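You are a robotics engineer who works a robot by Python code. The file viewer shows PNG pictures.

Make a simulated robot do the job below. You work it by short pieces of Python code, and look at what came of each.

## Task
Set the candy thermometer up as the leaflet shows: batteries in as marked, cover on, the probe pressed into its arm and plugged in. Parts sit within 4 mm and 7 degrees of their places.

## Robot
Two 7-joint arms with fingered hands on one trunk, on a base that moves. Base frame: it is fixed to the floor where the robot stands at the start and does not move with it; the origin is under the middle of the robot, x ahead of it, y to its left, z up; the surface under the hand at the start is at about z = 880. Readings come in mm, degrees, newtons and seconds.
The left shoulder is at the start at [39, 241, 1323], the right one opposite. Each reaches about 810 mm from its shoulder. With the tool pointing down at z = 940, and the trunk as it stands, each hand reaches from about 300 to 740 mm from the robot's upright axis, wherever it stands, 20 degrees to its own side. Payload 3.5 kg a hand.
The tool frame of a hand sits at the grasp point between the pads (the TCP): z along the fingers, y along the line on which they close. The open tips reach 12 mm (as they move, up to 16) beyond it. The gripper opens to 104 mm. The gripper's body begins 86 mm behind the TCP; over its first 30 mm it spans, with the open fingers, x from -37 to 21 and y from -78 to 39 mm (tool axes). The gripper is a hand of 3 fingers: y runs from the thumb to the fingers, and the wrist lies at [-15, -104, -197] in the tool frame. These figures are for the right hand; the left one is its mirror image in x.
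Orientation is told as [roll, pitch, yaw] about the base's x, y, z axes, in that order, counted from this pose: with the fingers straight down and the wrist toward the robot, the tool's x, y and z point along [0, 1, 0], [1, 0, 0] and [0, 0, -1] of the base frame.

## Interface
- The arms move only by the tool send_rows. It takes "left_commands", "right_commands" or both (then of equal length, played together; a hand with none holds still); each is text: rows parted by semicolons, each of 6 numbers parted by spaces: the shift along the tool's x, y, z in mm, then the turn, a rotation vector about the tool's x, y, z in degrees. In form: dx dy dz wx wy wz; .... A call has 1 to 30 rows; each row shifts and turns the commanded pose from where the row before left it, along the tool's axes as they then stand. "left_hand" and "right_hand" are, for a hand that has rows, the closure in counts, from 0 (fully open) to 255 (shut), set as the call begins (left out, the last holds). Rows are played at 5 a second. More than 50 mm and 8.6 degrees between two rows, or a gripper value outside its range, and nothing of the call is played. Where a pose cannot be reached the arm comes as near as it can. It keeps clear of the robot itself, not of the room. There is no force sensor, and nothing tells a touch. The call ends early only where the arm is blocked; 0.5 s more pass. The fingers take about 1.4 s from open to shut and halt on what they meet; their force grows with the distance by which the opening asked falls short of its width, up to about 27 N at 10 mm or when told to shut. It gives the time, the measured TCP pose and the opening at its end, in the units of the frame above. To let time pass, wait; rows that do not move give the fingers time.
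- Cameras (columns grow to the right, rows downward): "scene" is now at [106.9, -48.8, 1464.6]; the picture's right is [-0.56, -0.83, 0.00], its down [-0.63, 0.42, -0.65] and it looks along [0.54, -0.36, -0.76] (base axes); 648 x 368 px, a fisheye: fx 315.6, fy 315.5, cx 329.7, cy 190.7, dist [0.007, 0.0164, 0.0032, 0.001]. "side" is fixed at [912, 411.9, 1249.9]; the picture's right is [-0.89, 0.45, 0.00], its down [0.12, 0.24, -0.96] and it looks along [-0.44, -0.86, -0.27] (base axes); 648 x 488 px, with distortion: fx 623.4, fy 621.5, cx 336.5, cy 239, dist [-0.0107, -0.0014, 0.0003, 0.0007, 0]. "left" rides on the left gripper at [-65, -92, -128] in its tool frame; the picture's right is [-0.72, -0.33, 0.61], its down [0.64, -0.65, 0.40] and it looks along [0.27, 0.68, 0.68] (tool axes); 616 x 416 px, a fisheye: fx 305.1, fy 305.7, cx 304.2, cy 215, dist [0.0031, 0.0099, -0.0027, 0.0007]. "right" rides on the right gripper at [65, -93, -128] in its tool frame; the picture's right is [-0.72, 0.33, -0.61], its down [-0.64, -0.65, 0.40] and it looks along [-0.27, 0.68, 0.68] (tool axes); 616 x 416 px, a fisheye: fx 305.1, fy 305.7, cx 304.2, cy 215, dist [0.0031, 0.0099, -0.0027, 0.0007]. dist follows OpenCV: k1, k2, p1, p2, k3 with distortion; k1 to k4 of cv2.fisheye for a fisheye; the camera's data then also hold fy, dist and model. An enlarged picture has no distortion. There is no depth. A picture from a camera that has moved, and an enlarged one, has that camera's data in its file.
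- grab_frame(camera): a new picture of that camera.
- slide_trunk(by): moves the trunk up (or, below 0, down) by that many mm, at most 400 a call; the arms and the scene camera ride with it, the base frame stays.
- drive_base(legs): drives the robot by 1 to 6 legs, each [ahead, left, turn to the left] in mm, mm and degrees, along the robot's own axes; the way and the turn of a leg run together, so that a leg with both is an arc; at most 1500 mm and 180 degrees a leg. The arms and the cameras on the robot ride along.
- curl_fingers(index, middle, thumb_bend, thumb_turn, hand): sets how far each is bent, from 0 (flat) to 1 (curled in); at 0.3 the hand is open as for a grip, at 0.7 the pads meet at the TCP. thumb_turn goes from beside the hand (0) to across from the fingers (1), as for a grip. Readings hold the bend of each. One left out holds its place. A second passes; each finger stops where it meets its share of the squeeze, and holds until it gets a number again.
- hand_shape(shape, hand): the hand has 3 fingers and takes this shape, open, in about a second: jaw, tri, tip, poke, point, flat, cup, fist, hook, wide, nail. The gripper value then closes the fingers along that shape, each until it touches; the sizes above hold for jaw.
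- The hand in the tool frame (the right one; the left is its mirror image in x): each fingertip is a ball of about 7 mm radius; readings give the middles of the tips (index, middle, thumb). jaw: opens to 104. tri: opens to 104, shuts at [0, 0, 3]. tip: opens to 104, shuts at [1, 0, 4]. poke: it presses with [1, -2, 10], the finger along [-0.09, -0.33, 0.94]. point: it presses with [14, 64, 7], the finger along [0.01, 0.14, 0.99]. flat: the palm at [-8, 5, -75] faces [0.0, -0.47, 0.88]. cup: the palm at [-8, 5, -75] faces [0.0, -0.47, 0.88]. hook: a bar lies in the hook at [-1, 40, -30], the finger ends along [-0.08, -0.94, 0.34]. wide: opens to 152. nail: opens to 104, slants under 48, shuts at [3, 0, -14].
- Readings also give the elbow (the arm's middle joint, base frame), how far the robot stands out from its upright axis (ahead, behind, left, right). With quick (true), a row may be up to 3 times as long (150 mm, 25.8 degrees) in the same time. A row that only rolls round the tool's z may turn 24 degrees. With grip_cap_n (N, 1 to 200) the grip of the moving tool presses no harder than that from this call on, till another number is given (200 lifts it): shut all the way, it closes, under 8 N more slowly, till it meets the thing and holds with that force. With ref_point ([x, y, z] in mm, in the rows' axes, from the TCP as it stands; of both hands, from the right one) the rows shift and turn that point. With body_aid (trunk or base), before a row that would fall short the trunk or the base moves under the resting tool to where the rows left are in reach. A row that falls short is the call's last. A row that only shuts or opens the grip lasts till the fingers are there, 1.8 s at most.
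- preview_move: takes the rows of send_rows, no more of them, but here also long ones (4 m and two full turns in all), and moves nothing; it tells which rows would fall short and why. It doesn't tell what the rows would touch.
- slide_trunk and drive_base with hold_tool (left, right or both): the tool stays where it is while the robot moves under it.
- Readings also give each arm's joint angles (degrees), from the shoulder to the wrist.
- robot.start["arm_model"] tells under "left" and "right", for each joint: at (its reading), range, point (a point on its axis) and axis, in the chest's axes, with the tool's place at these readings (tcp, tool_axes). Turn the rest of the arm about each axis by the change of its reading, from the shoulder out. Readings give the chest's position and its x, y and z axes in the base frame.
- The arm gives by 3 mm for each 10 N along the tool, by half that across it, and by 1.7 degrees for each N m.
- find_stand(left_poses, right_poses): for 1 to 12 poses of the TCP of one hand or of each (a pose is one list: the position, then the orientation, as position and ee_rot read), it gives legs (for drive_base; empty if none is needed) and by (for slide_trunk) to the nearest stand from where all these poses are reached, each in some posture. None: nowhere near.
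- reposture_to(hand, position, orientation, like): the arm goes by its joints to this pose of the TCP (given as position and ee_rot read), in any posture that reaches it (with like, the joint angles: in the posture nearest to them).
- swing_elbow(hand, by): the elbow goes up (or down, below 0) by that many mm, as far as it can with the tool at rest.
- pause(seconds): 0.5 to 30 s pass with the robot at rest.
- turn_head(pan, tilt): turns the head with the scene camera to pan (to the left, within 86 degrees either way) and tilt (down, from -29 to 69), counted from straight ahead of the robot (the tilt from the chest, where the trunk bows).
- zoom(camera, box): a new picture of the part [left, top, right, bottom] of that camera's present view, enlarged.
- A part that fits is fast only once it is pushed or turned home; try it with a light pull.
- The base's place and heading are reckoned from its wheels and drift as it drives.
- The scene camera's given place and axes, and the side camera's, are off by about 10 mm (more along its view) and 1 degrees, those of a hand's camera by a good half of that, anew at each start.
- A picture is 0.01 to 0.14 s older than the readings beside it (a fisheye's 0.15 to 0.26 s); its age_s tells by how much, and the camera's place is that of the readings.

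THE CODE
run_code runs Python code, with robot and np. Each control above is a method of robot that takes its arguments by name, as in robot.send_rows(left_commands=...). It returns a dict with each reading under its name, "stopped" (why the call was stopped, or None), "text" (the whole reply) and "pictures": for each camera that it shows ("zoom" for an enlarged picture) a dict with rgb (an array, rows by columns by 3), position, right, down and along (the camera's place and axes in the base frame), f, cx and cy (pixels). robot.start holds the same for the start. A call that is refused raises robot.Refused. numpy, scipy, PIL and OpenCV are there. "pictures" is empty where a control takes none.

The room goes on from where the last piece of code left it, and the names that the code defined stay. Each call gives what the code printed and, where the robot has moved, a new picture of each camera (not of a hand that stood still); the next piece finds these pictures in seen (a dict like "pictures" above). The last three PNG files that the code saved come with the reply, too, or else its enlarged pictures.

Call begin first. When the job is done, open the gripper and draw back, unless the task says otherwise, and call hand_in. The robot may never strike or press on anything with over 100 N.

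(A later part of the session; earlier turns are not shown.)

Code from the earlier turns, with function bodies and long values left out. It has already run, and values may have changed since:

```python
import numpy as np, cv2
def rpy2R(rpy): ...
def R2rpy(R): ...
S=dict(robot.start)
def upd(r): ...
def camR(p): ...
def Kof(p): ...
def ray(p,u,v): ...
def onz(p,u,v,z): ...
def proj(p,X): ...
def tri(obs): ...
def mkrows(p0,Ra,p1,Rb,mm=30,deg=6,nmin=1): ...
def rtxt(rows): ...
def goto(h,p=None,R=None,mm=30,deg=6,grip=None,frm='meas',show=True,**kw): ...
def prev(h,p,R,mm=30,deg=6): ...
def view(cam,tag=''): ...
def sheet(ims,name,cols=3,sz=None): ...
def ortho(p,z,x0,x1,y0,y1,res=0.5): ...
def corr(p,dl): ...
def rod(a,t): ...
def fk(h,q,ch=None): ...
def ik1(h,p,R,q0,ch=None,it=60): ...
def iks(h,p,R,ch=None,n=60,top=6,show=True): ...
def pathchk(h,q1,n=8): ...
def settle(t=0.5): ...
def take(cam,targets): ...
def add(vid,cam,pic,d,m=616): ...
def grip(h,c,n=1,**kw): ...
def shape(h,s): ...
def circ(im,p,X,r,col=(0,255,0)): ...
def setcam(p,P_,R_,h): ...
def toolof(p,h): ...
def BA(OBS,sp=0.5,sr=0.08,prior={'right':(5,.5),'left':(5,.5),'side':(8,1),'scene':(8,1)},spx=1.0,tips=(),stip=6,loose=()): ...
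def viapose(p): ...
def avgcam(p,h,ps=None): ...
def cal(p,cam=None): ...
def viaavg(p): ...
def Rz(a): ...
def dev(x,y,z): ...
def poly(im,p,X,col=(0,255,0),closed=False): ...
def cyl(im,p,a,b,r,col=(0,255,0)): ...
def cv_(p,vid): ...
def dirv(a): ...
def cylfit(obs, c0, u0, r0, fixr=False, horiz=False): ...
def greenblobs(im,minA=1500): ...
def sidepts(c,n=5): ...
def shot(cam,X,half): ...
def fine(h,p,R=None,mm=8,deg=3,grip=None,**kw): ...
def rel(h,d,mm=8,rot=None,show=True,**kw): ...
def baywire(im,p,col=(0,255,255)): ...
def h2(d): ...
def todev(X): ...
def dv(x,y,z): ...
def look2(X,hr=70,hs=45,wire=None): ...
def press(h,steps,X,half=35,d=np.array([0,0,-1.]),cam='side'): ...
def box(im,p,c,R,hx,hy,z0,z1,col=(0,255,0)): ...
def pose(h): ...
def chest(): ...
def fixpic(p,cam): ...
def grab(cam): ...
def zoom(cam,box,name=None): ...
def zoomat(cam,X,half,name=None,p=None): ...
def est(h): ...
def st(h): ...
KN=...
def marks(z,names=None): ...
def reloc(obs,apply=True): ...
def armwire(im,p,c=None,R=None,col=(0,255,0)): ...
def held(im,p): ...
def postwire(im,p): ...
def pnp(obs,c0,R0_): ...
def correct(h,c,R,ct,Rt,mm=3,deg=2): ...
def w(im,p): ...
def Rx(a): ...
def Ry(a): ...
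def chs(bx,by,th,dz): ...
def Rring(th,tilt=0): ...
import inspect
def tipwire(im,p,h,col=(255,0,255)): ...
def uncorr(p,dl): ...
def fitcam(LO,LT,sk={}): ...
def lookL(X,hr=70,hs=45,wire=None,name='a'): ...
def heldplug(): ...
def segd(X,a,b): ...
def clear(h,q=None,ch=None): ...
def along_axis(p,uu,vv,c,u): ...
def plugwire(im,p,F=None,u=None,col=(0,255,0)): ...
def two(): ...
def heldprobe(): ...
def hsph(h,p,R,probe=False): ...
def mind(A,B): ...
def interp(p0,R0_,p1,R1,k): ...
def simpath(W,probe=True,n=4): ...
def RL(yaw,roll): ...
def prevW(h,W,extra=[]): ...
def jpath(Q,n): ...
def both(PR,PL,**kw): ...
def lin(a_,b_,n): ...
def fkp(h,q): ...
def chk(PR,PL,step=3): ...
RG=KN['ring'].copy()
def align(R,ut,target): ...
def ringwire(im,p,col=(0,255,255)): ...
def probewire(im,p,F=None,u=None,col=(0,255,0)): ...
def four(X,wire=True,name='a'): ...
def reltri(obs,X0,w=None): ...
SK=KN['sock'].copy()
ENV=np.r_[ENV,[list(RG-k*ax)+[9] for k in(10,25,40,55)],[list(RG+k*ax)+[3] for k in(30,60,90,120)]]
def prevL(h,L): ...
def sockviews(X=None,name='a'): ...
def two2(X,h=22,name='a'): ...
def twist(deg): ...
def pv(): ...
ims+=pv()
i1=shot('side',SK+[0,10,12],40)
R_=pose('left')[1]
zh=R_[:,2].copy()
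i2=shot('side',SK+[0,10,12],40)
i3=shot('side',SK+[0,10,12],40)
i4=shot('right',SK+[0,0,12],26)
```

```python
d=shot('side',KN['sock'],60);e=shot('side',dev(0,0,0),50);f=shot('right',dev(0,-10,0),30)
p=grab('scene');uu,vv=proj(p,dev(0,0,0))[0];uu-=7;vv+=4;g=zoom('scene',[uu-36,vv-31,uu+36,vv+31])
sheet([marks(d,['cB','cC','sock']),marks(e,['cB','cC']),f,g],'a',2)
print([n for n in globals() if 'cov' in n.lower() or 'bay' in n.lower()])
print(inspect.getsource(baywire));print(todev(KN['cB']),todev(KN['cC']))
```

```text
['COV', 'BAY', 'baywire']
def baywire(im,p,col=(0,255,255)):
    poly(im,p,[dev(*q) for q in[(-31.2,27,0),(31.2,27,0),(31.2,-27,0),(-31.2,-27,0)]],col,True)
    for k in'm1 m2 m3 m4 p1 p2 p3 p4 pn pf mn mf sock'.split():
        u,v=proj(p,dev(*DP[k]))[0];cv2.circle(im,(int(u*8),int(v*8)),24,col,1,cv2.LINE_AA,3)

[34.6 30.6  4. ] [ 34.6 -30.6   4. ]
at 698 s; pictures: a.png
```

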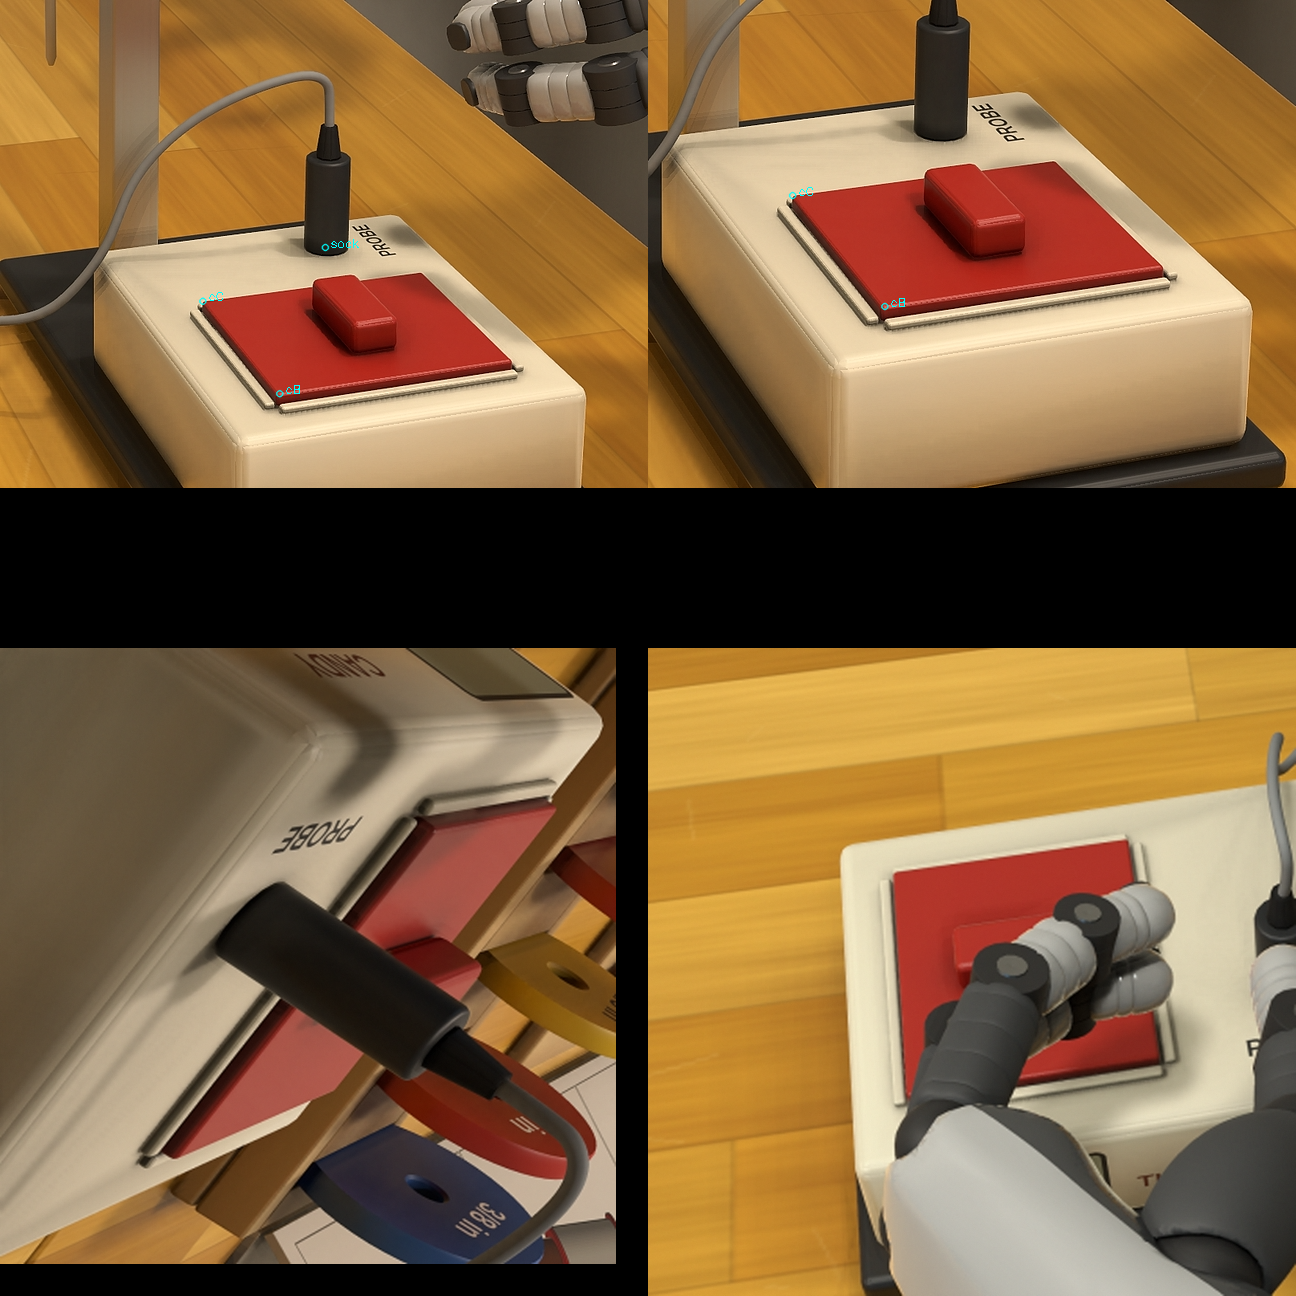

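```python
KB=dev(0,0,14)
for yaw,roll in[(30,-55),(15,-45),(0,-35),(20,-35)]:
    R=RL(yaw,roll);p=KB+[0,0,7]-R@np.array([-2,0.6,2.8])
    sel=iks('left',p,R,top=3);A=hsph('left',p,R);print('env',mind(A,ENV))
    prevL('left',lin(pose('left'),(p+[0,0,70],R),10)+lin((p+[0,0,70],R),(p-[0,0,8],R),3))
```

```text
left [ 549.5 -135.7  950.1] [-55.   0.  30.] 18
   m34 [ 28  21 -60 110 -23 -70 130] elb [ 296  226 1014] wr [ 374  -41 1051]
   m12 [  8   3 -35 110 152  57 -78] elb [193 159 974] wr [ 374  -41 1051]
   m7 [ 28  21 -60 110 157  70 -50] elb [ 294  225 1013] wr [ 374  -40 1051]
env (112, 0, 7)
every row is in reach
left fingertips at the last pose, as now bent (base frame): [[570.0, -134.0, 946.0], [564.0, -125.0, 931.0], [538.0, -146.0, 939.0]]
left [ 550.2 -135.2  950.7] [-45.   0.  15.] 13
   m32 [ 53  32 -81 112   1 -66 131] elb [ 380  260 1097] wr [ 411  -17 1080]
   m32 [ 21  15 -40 112  -5 -65  90] elb [264 205 995] wr [ 411  -17 1080]
   m17 [  77   30 -109  112    4  -65  155] elb [ 430  242 1182] wr [ 411  -17 1080]
env (113, 0, 7)
left hand would fall short: row 9, 10 (row 9: the arm would meet the robot's body; short by 5.0 mm and 3.0 degrees; another posture of the arm reaches the last pose; with body_aid the robot looks for a place from which the rows are in reach)
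left fingertips at the last pose, as now bent (base frame): [[570.0, -139.0, 945.0], [567.0, -127.0, 932.0], [537.0, -141.0, 940.0]]
left [ 551.1 -135.1  951.3] [-35.   0.   0.] 15
   m35 [ 59  34 -80 109  18 -59 109] elb [ 396  265 1123] wr [ 447  -10 1104]
   m35 [  83   32 -110  109   18  -52  134] elb [ 437  248 1212] wr [ 447  -10 1104]
   m12 [ 14 -11 -14 109   2 -73  36] elb [213  91 988] wr [ 446  -10 1104]
env (113, 0, 7)
left hand would fall short: row 8, 9, 10 (row 8: the arm would meet the robot's body; short by 8.0 mm and 6.0 degrees; another posture of the arm reaches the last pose; with body_aid the robot looks for a place from which the rows are in reach)
left fingertips at the last pose, as now bent (base frame): [[569.0, -144.0, 944.0], [569.0, -129.0, 934.0], [536.0, -136.0, 940.0]]
left [ 550.  -135.5  951.3] [-35.   0.  20.] 17
   m33 [ 48  24 -71 110   4 -82 118] elb [ 371  222 1072] wr [ 409  -53 1104]
   m31 [ 72  26 -98 110  15 -78 141] elb [ 428  220 1162] wr [ 409  -53 1104]
   m21 [ 17  -2 -32 110 -16 -77  75] elb [233 128 985] wr [ 409  -53 1104]
env (113, 0, 7)
every row is in reach
left fingertips at the last pose, as now bent (base frame): [[571.0, -139.0, 944.0], [565.0, -125.0, 934.0], [537.0, -143.0, 940.0]]
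at 698 s; pictures: scene, side
```

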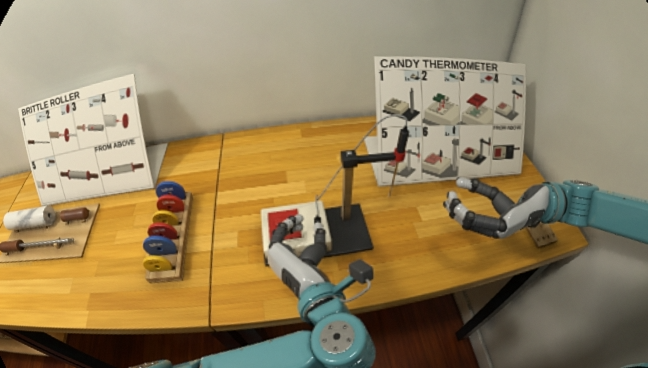

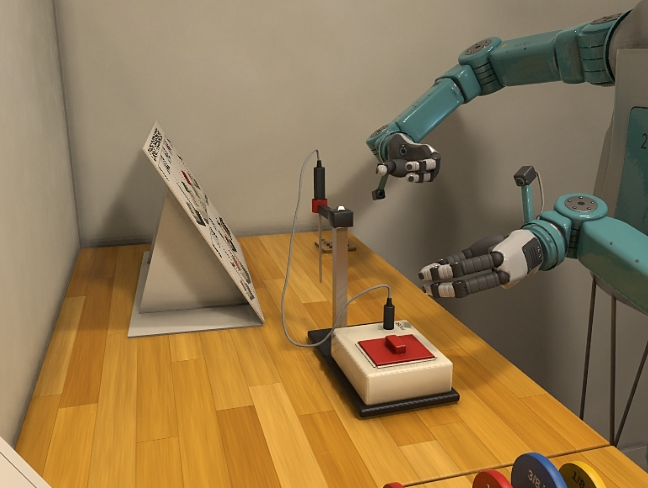

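```python
RK=RL(33,-48)
goto('left',[490,-138,1022],RL(48,-66),mm=12,deg=4)
goto('left',KB+[-4,4,75],RK,mm=12,deg=4)
shape('left','poke');settle();print(S['left_fingertips'])
tp=np.array(S['left_fingertips'][0])
fine('left',KB+[0,0,7+12]-RK@tp,RK,mm=10);st('left')
a=shot('side',KB+[0,0,10],50);b=shot('right',KB+[0,0,10],35);c=shot('left',KB+[0,0,5],60)
ims=[z['rgb'].copy() for z in(a,b,c)]
for im,z in zip(ims,(a,b,c)):tipwire(im,z,'left');cyl(im,z,KB,KB+[0,0,12],1,(0,255,255))
sheet(ims,'a',2)
```

```text
left [ 488.  -139.3 1021.3] [-65.7   0.   48. ] w 16.4 elb [ 294.  174. 1004.] q [ 30.  12. -73. 119. 137. 100. -36.]
left [ 550.2 -134.4 1016.8] [-48.3   0.   33.2] w 16.4 elb [ 316.  184. 1019.] q [ 33.  14. -54. 118. 164.  90. -65.]
[[-2.4, 0.9, 3.1], [8.6, -3.7, -47.1], [-6.6, -2.7, -39.8]]
fine left [ 550.  -135.3  962.7] [-47.9   0.1  32.9] err [1.2 0.3 0.3] w 0.2
left [ 550.4 -135.3  962.4] [-47.8   0.1  32.9] w 0.2 elb [ 282.  191. 1001.] q [ 26.  13. -53. 112. 159.  80. -64.]
at 705 s; pictures: scene, left, side, a.png
```

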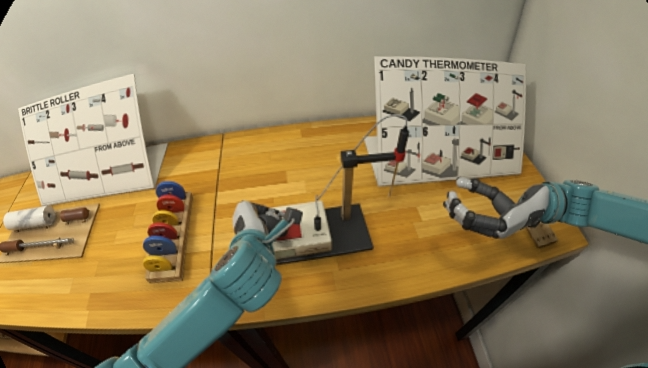

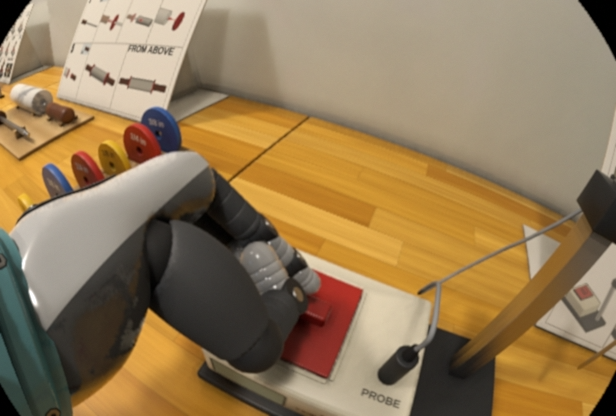

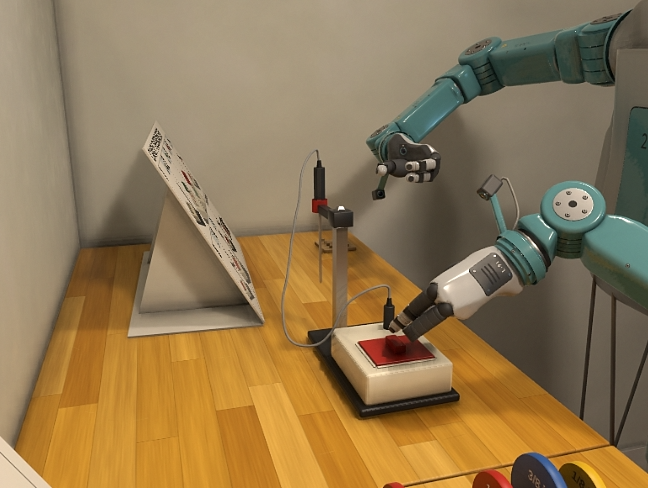

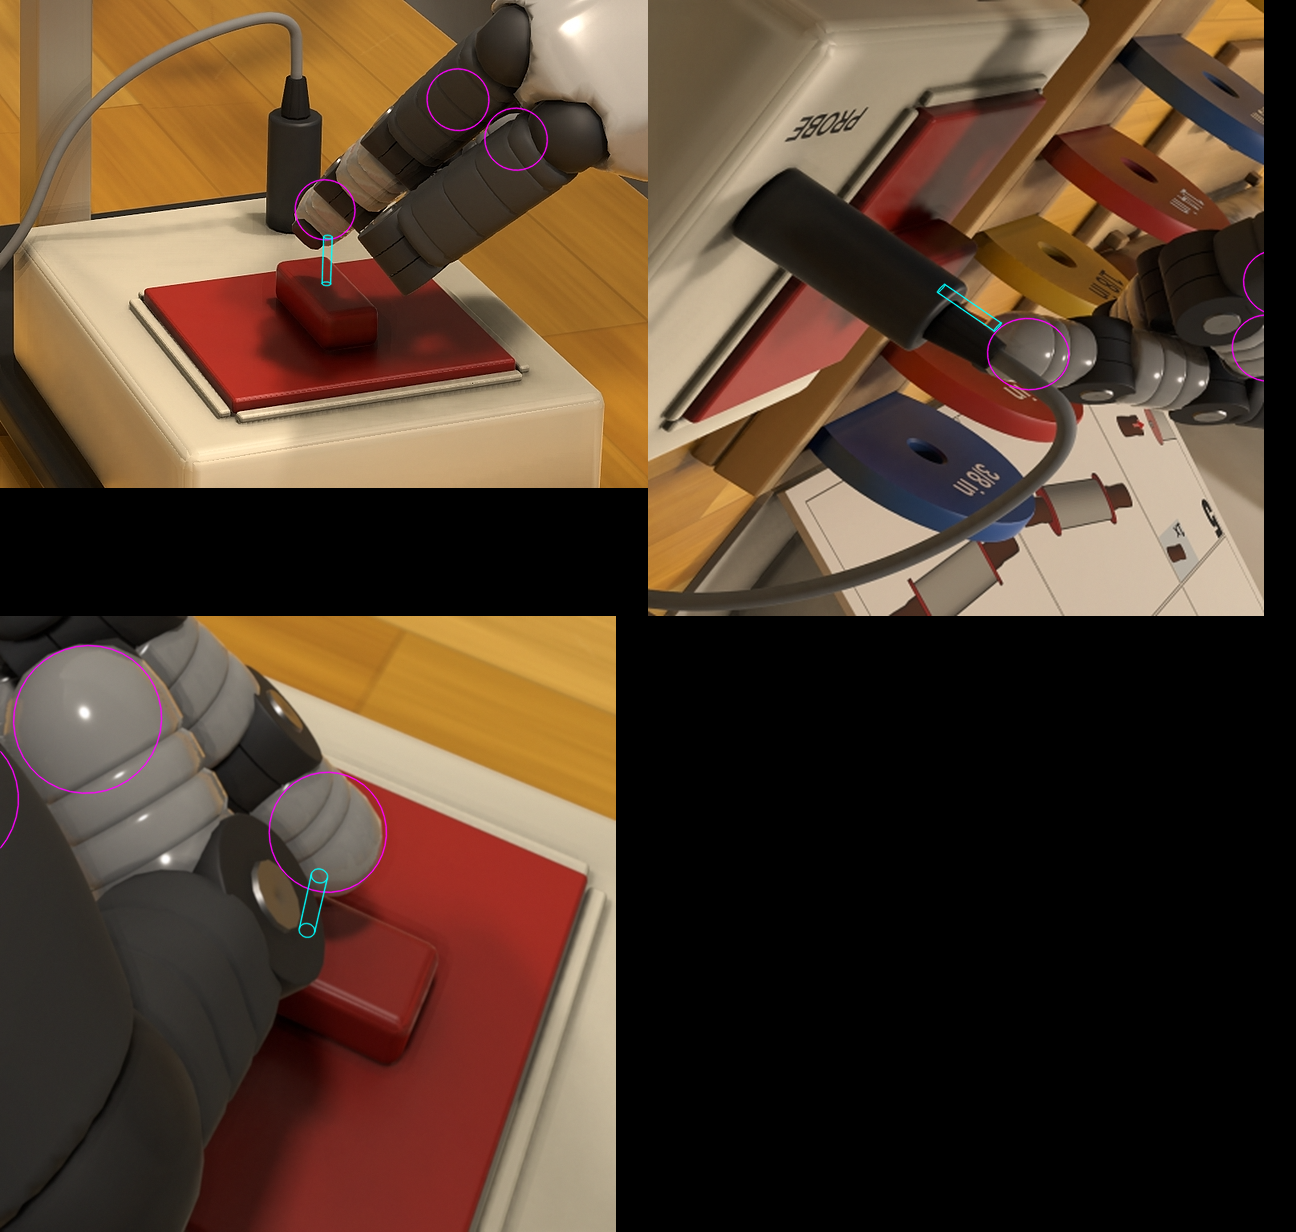

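```python
rel('left',[-0.8,0,-9],mm=3)
ims=press('left',[3,2.5,2.5],KB,45)
rel('left',[0,0,12],mm=2,show=False);rel('left',[-10,10,45],mm=10);ims.append(shot('side',KB,45))
sheet(ims,'a',2)
```

```text
rel left [ 547.7 -135.4  954.7] [-47.8  -0.1  32.8] w 0.2
cmd 3.0 moved [ 2.   1.  -1.9] lag 1.1 [-48.  -0.  33.] [[-1.6, 0.1, 3.4], [8.6, -3.7, -47.1], [-6.1, -2.6, -41.5]]
cmd 5.5 moved [ 1.4  0.5 -2.5] lag 3.0 [-48.3  -0.2  33. ] [[-1.6, 0.1, 3.4], [8.6, -3.7, -47.1], [-6.1, -2.6, -41.5]]
cmd 8.0 moved [ 0.2  0.5 -8.3] lag -0.3 [-47.8   0.   32.9] [[-3.5, -10.9, -3.0], [8.6, -3.7, -47.1], [-6.1, -2.6, -41.5]]
rel left [ 537.  -125.2 1002.7] [-47.8   0.   32.9] w 0.2
at 714 s; pictures: scene, left, side, a.png
```

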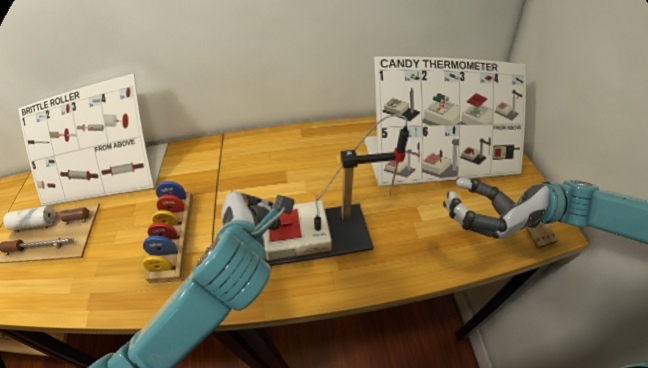

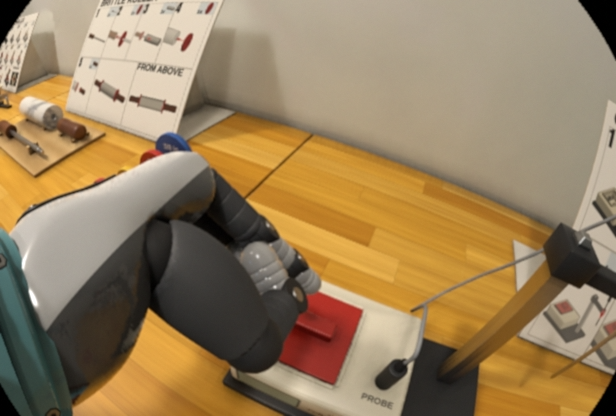

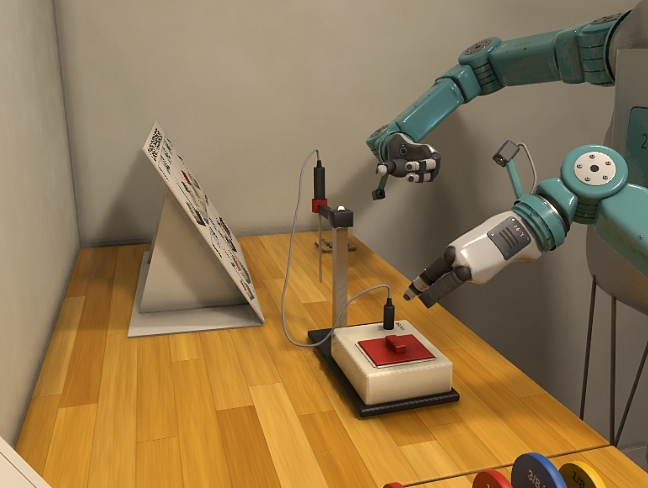

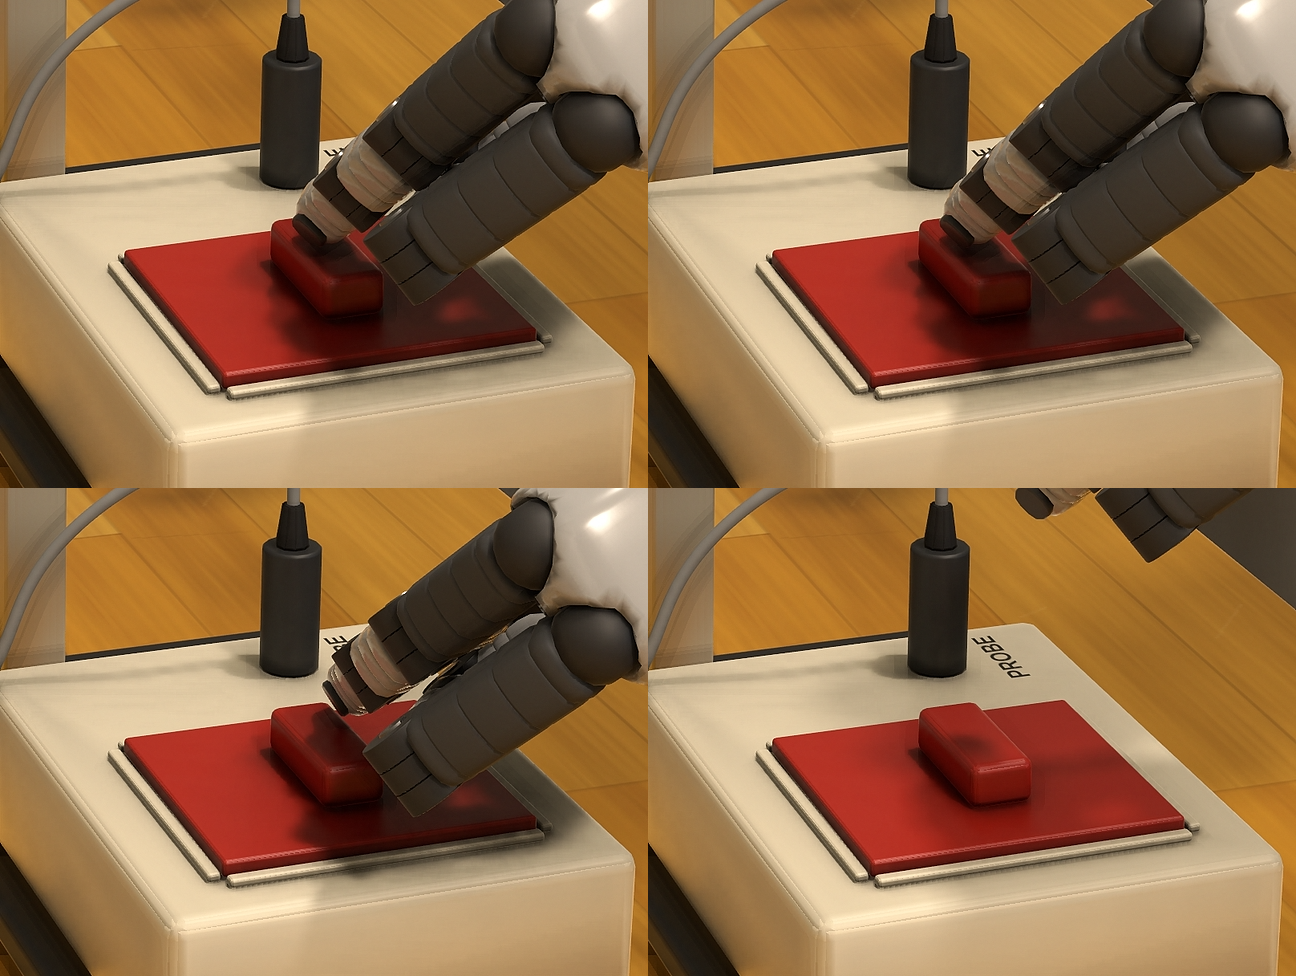

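```python
goto('left',[520,-10,1075],RL(12,-62),mm=15,deg=4)
shape('left','jaw');shape('right','jaw');settle(2);st('left');st('right')
a=shot('side',RG+[0,0,-35],85);b=shot('right',RG+[0,30,-25],105);c=shot('left',RG+[0,30,-25],90)
p=grab('scene');uu,vv=proj(p,RG+[0,40,-20])[0];uu-=7;vv+=4;g=zoom('scene',[uu-55,vv-55,uu+55,vv+55])
ims=[z['rgb'].copy() for z in(a,b,c,g)]
for im,z in zip(ims[:3],(a,b,c)):probewire(im,z,RG,np.array([0,0,-1.]))
sheet(ims,'a',2);sheet([a,b,c,g],'b',2)
```

```text
left [ 533.5  -90.7 1024.3] [-51.9   0.4  27.1] w 0.2 elb [179. 134. 975.] q [   6.   -3.  -24.  129.  164.   72. -104.]
left [ 533.8  -92.5 1023.6] [-51.9   0.5  27.2] w 97.5 elb [180. 138. 973.] q [   6.   -3.  -24.  129.  164.   72. -103.]
right [ 398.1 -385.2 1090.7] [-89.6  -3.2 123.2] w 98.0 elb [  56. -605. 1248.] q [  77.   83. -104.  104.    8.   64.  -32.]
at 721 s; pictures: scene, right, left, side, a.png, b.png
```

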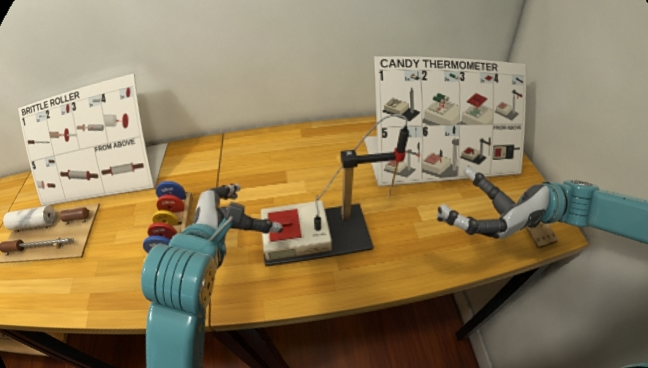

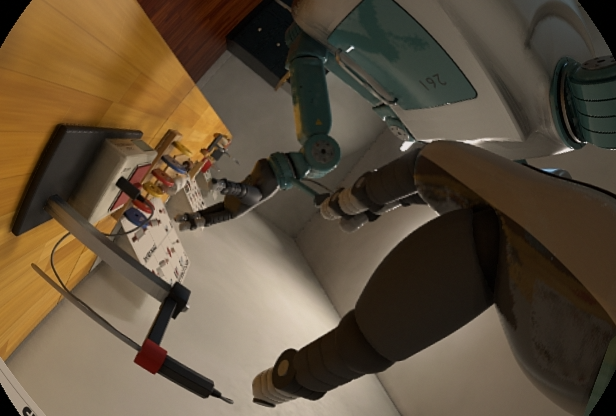

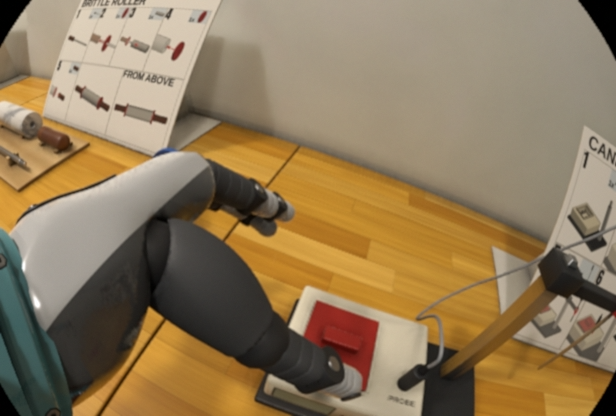

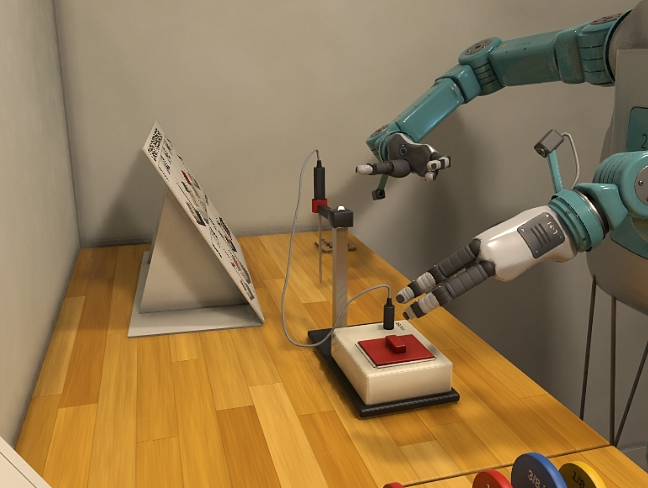

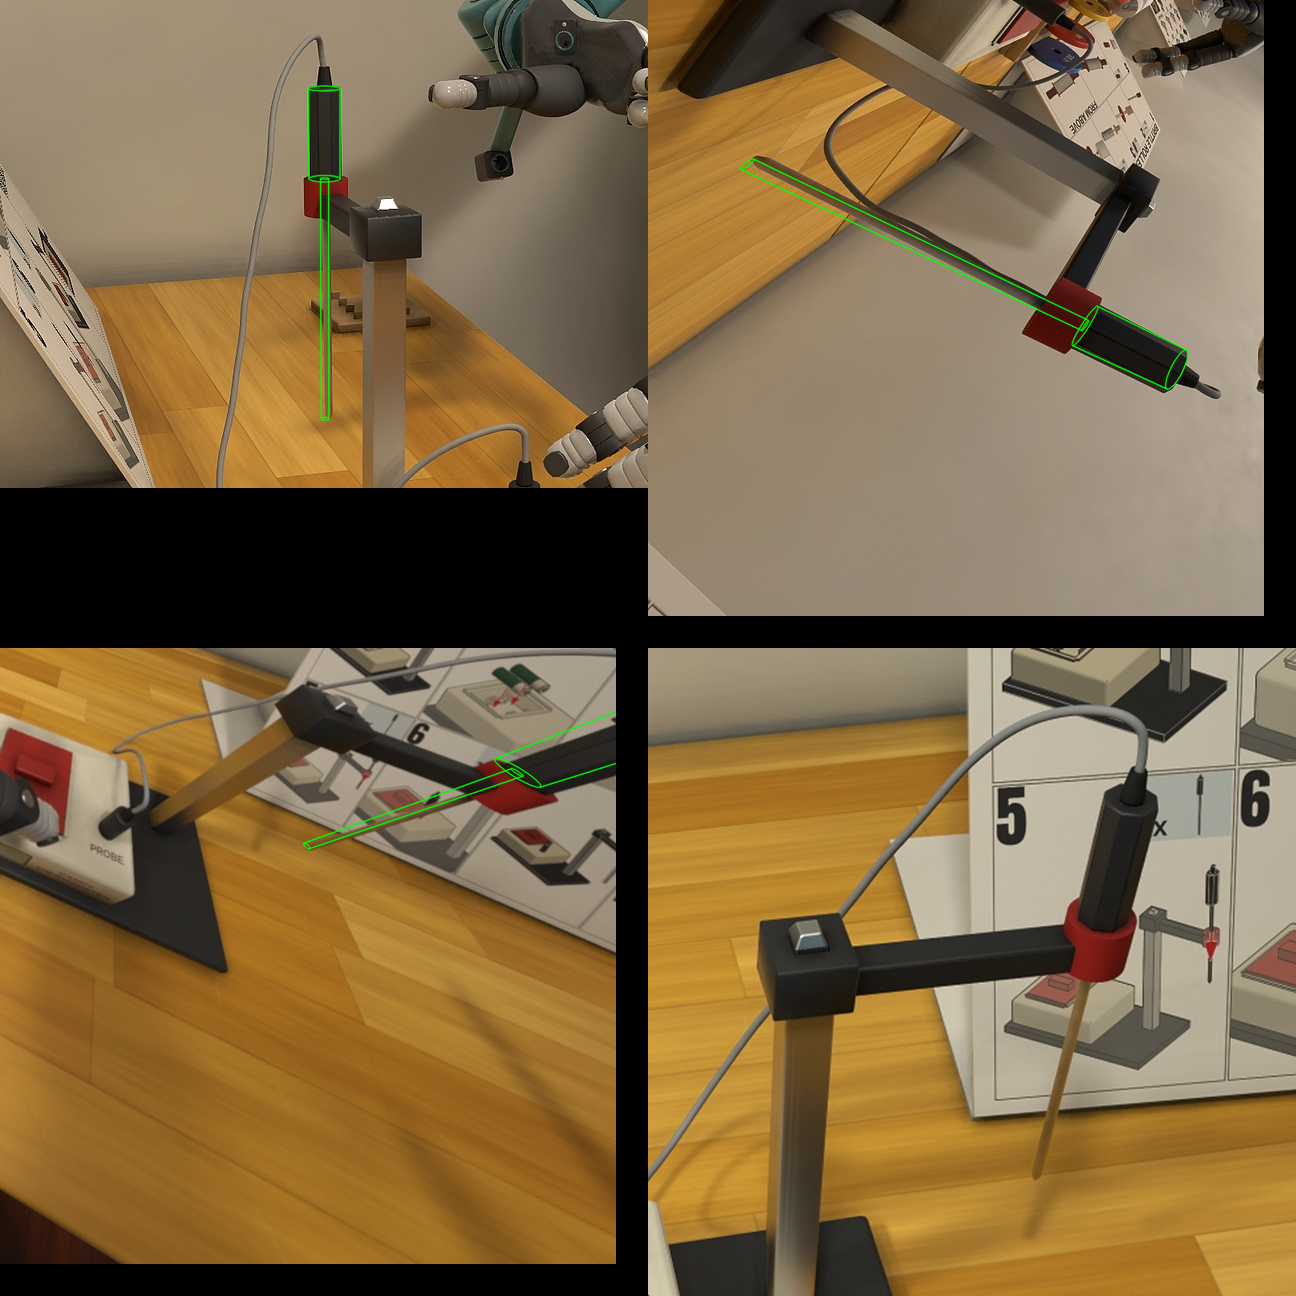

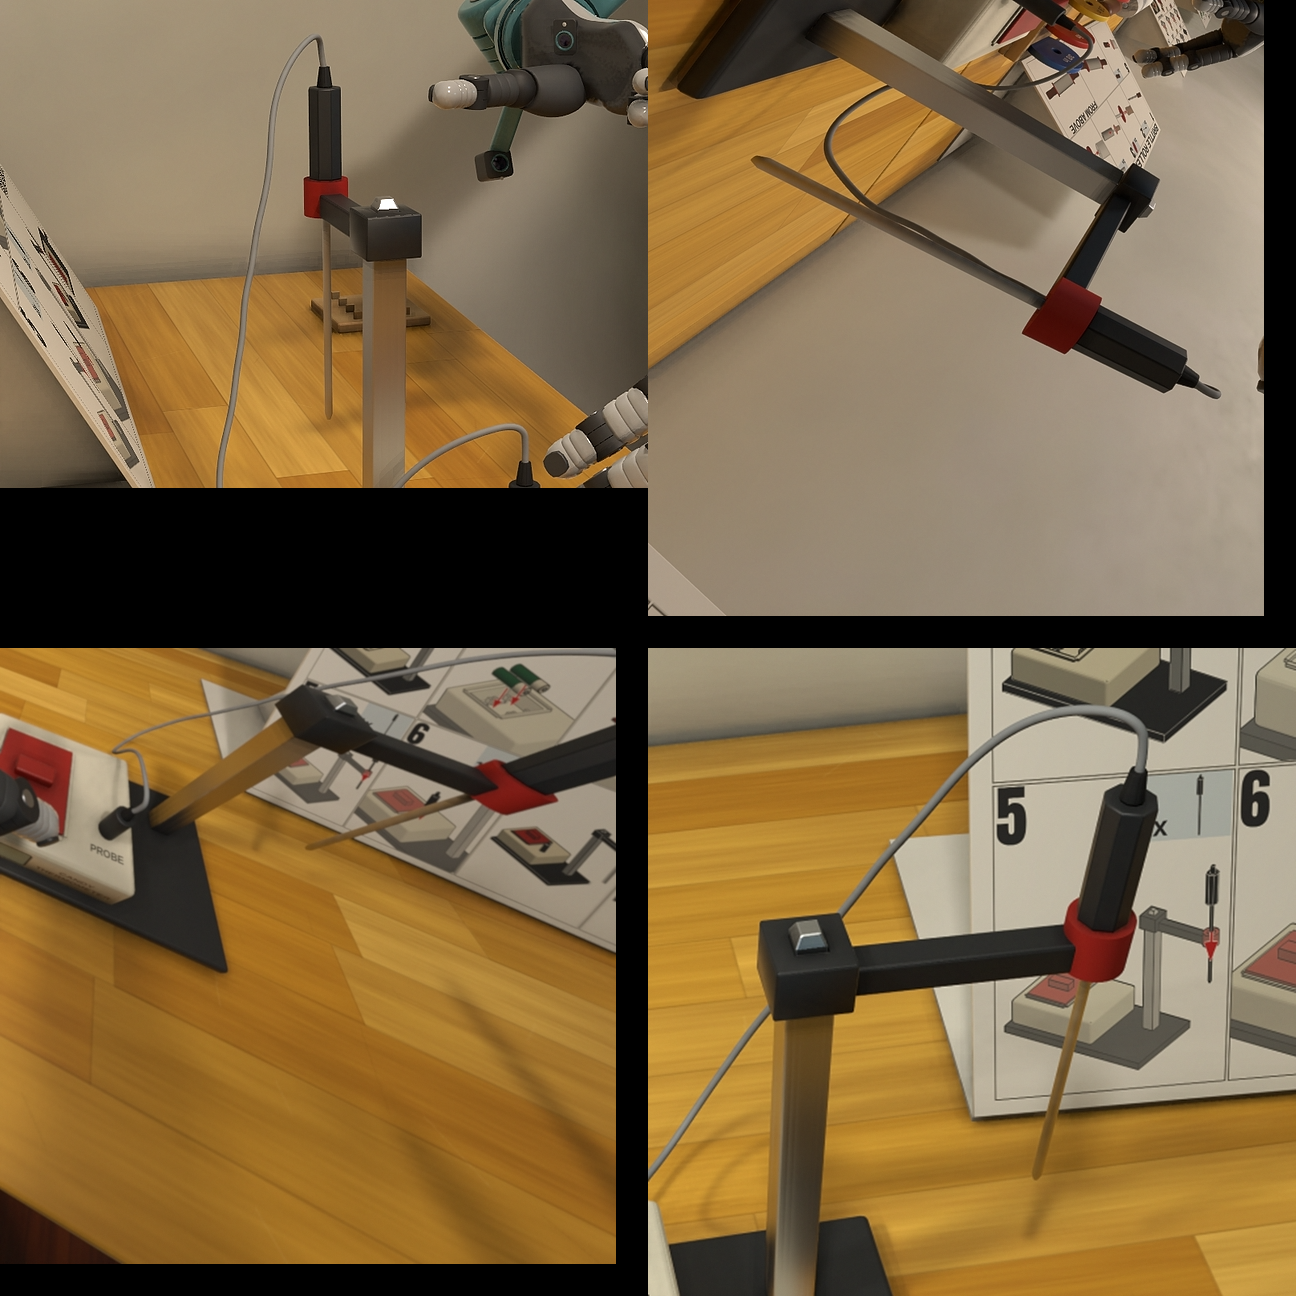

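```python
T1,e1=tri([(a,329,418),(b,104,159),(c,306,200)]);T2,e2=tri([(a,324,67),(b,548,381)])
v=(T2-T1)/np.linalg.norm(T2-T1);print('tip',todev(T1),e1,'top',todev(T2),e2,'lean',np.degrees(np.arccos(v[2])))
s1=shot('side',SK+[0,0,18],30);s2=shot('right',SK+[0,0,18],26);s3=shot('side',RG,30);s4=shot('right',RG,40)
ims=[z['rgb'].copy() for z in(s1,s2,s3,s4)]
for im,z in zip(ims[:2],(s1,s2)):plugwire(im,z,SK,np.array([0,0,-1.]))
sheet(ims,'a',2)
upd(robot.slide_trunk(by=130));upd(robot.drive_base(legs=[[-70,0,0]]));settle(3);st('left');st('right')
f1=shot('side',dev(10,-100,60),150);p=grab('scene');uu,vv=proj(p,dev(10,-100,60))[0];f2=zoom('scene',[uu-95,vv-80,uu+85,vv+70]);sheet([f1,f2],'b',2)
```

```text
tip [  23.3 -224.     9.9] [0.2, 0.3, 0.4] top [  24.4 -227.3  191.1] [0.1, 0.1] lean 1.0866100418788687
left [ 458.6  -77.7 1177.3] [-53.8  -1.7  27.1] w 97.5 elb [ 102.  141. 1108.] q [   5.   -5.  -23.  128.  164.   72. -105.]
right [ 329.5 -370.  1221.2] [-89.6  -3.2 123.2] w 98.0 elb [ -30. -582. 1348.] q [ 39.  79. -63.  99.   0.  64. -23.]
at 731 s; pictures: scene, right, left, side, a.png, b.png
```

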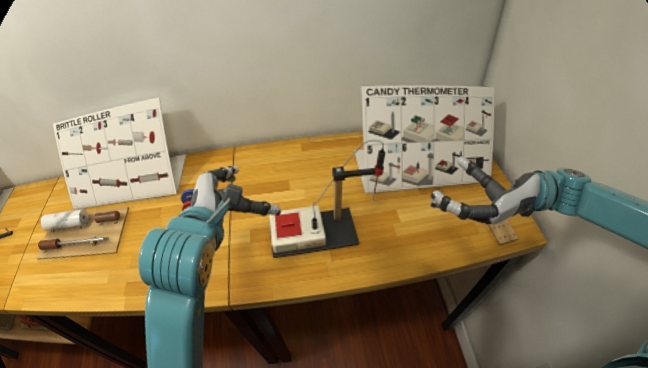

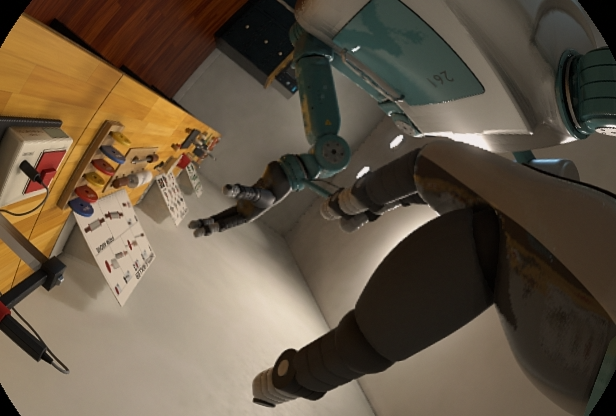

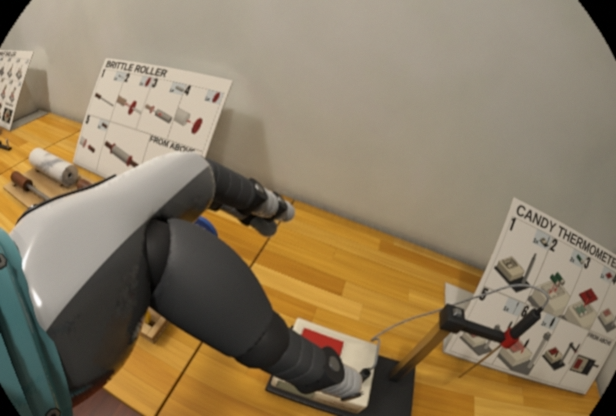

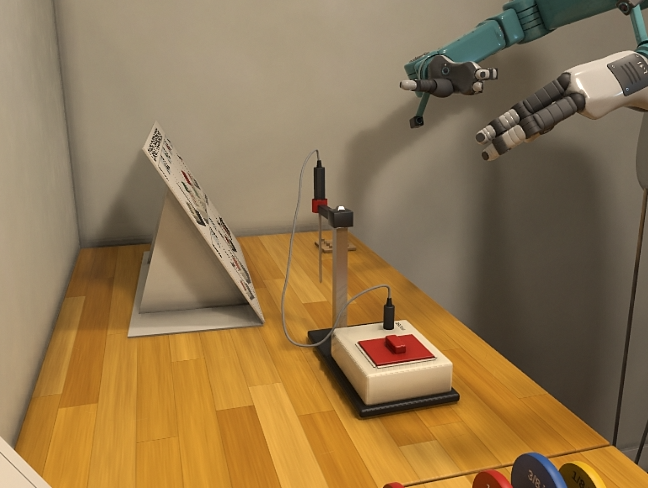

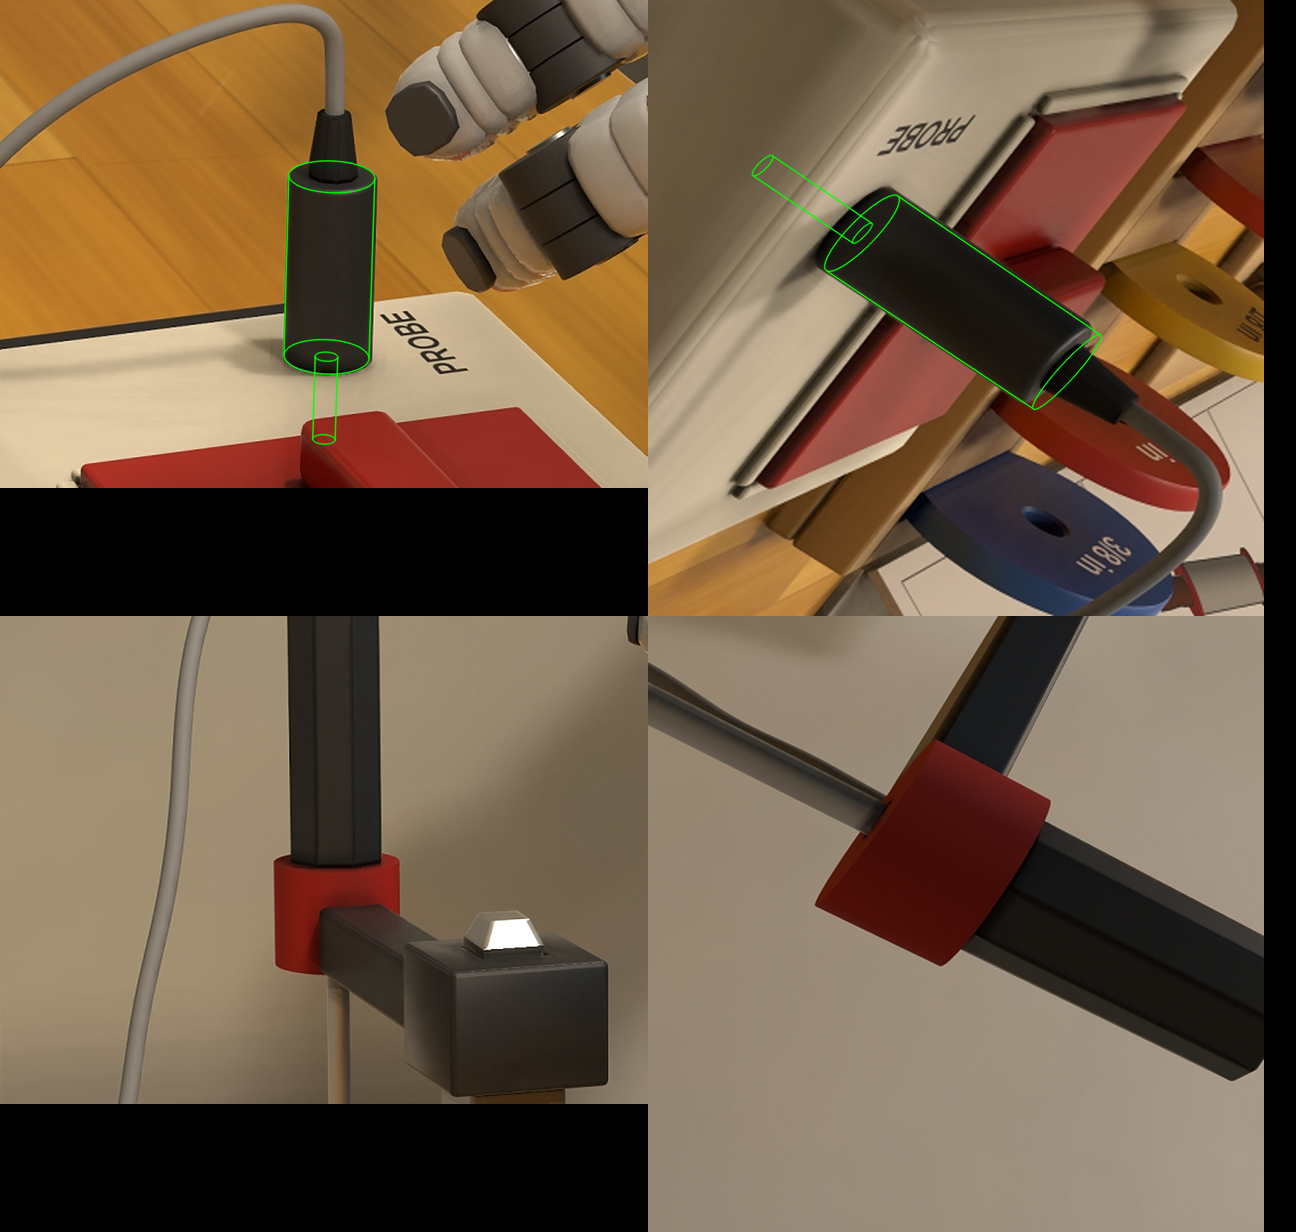

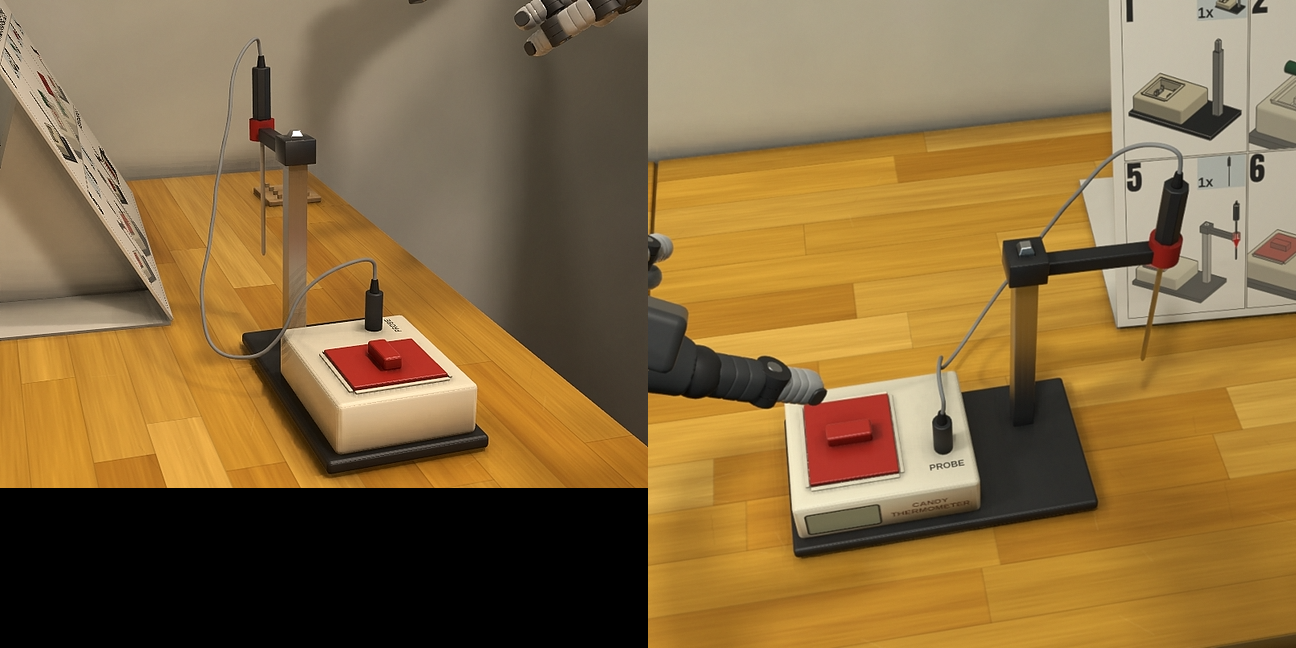

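Request:
hand_in()

```text
Handed in.
```

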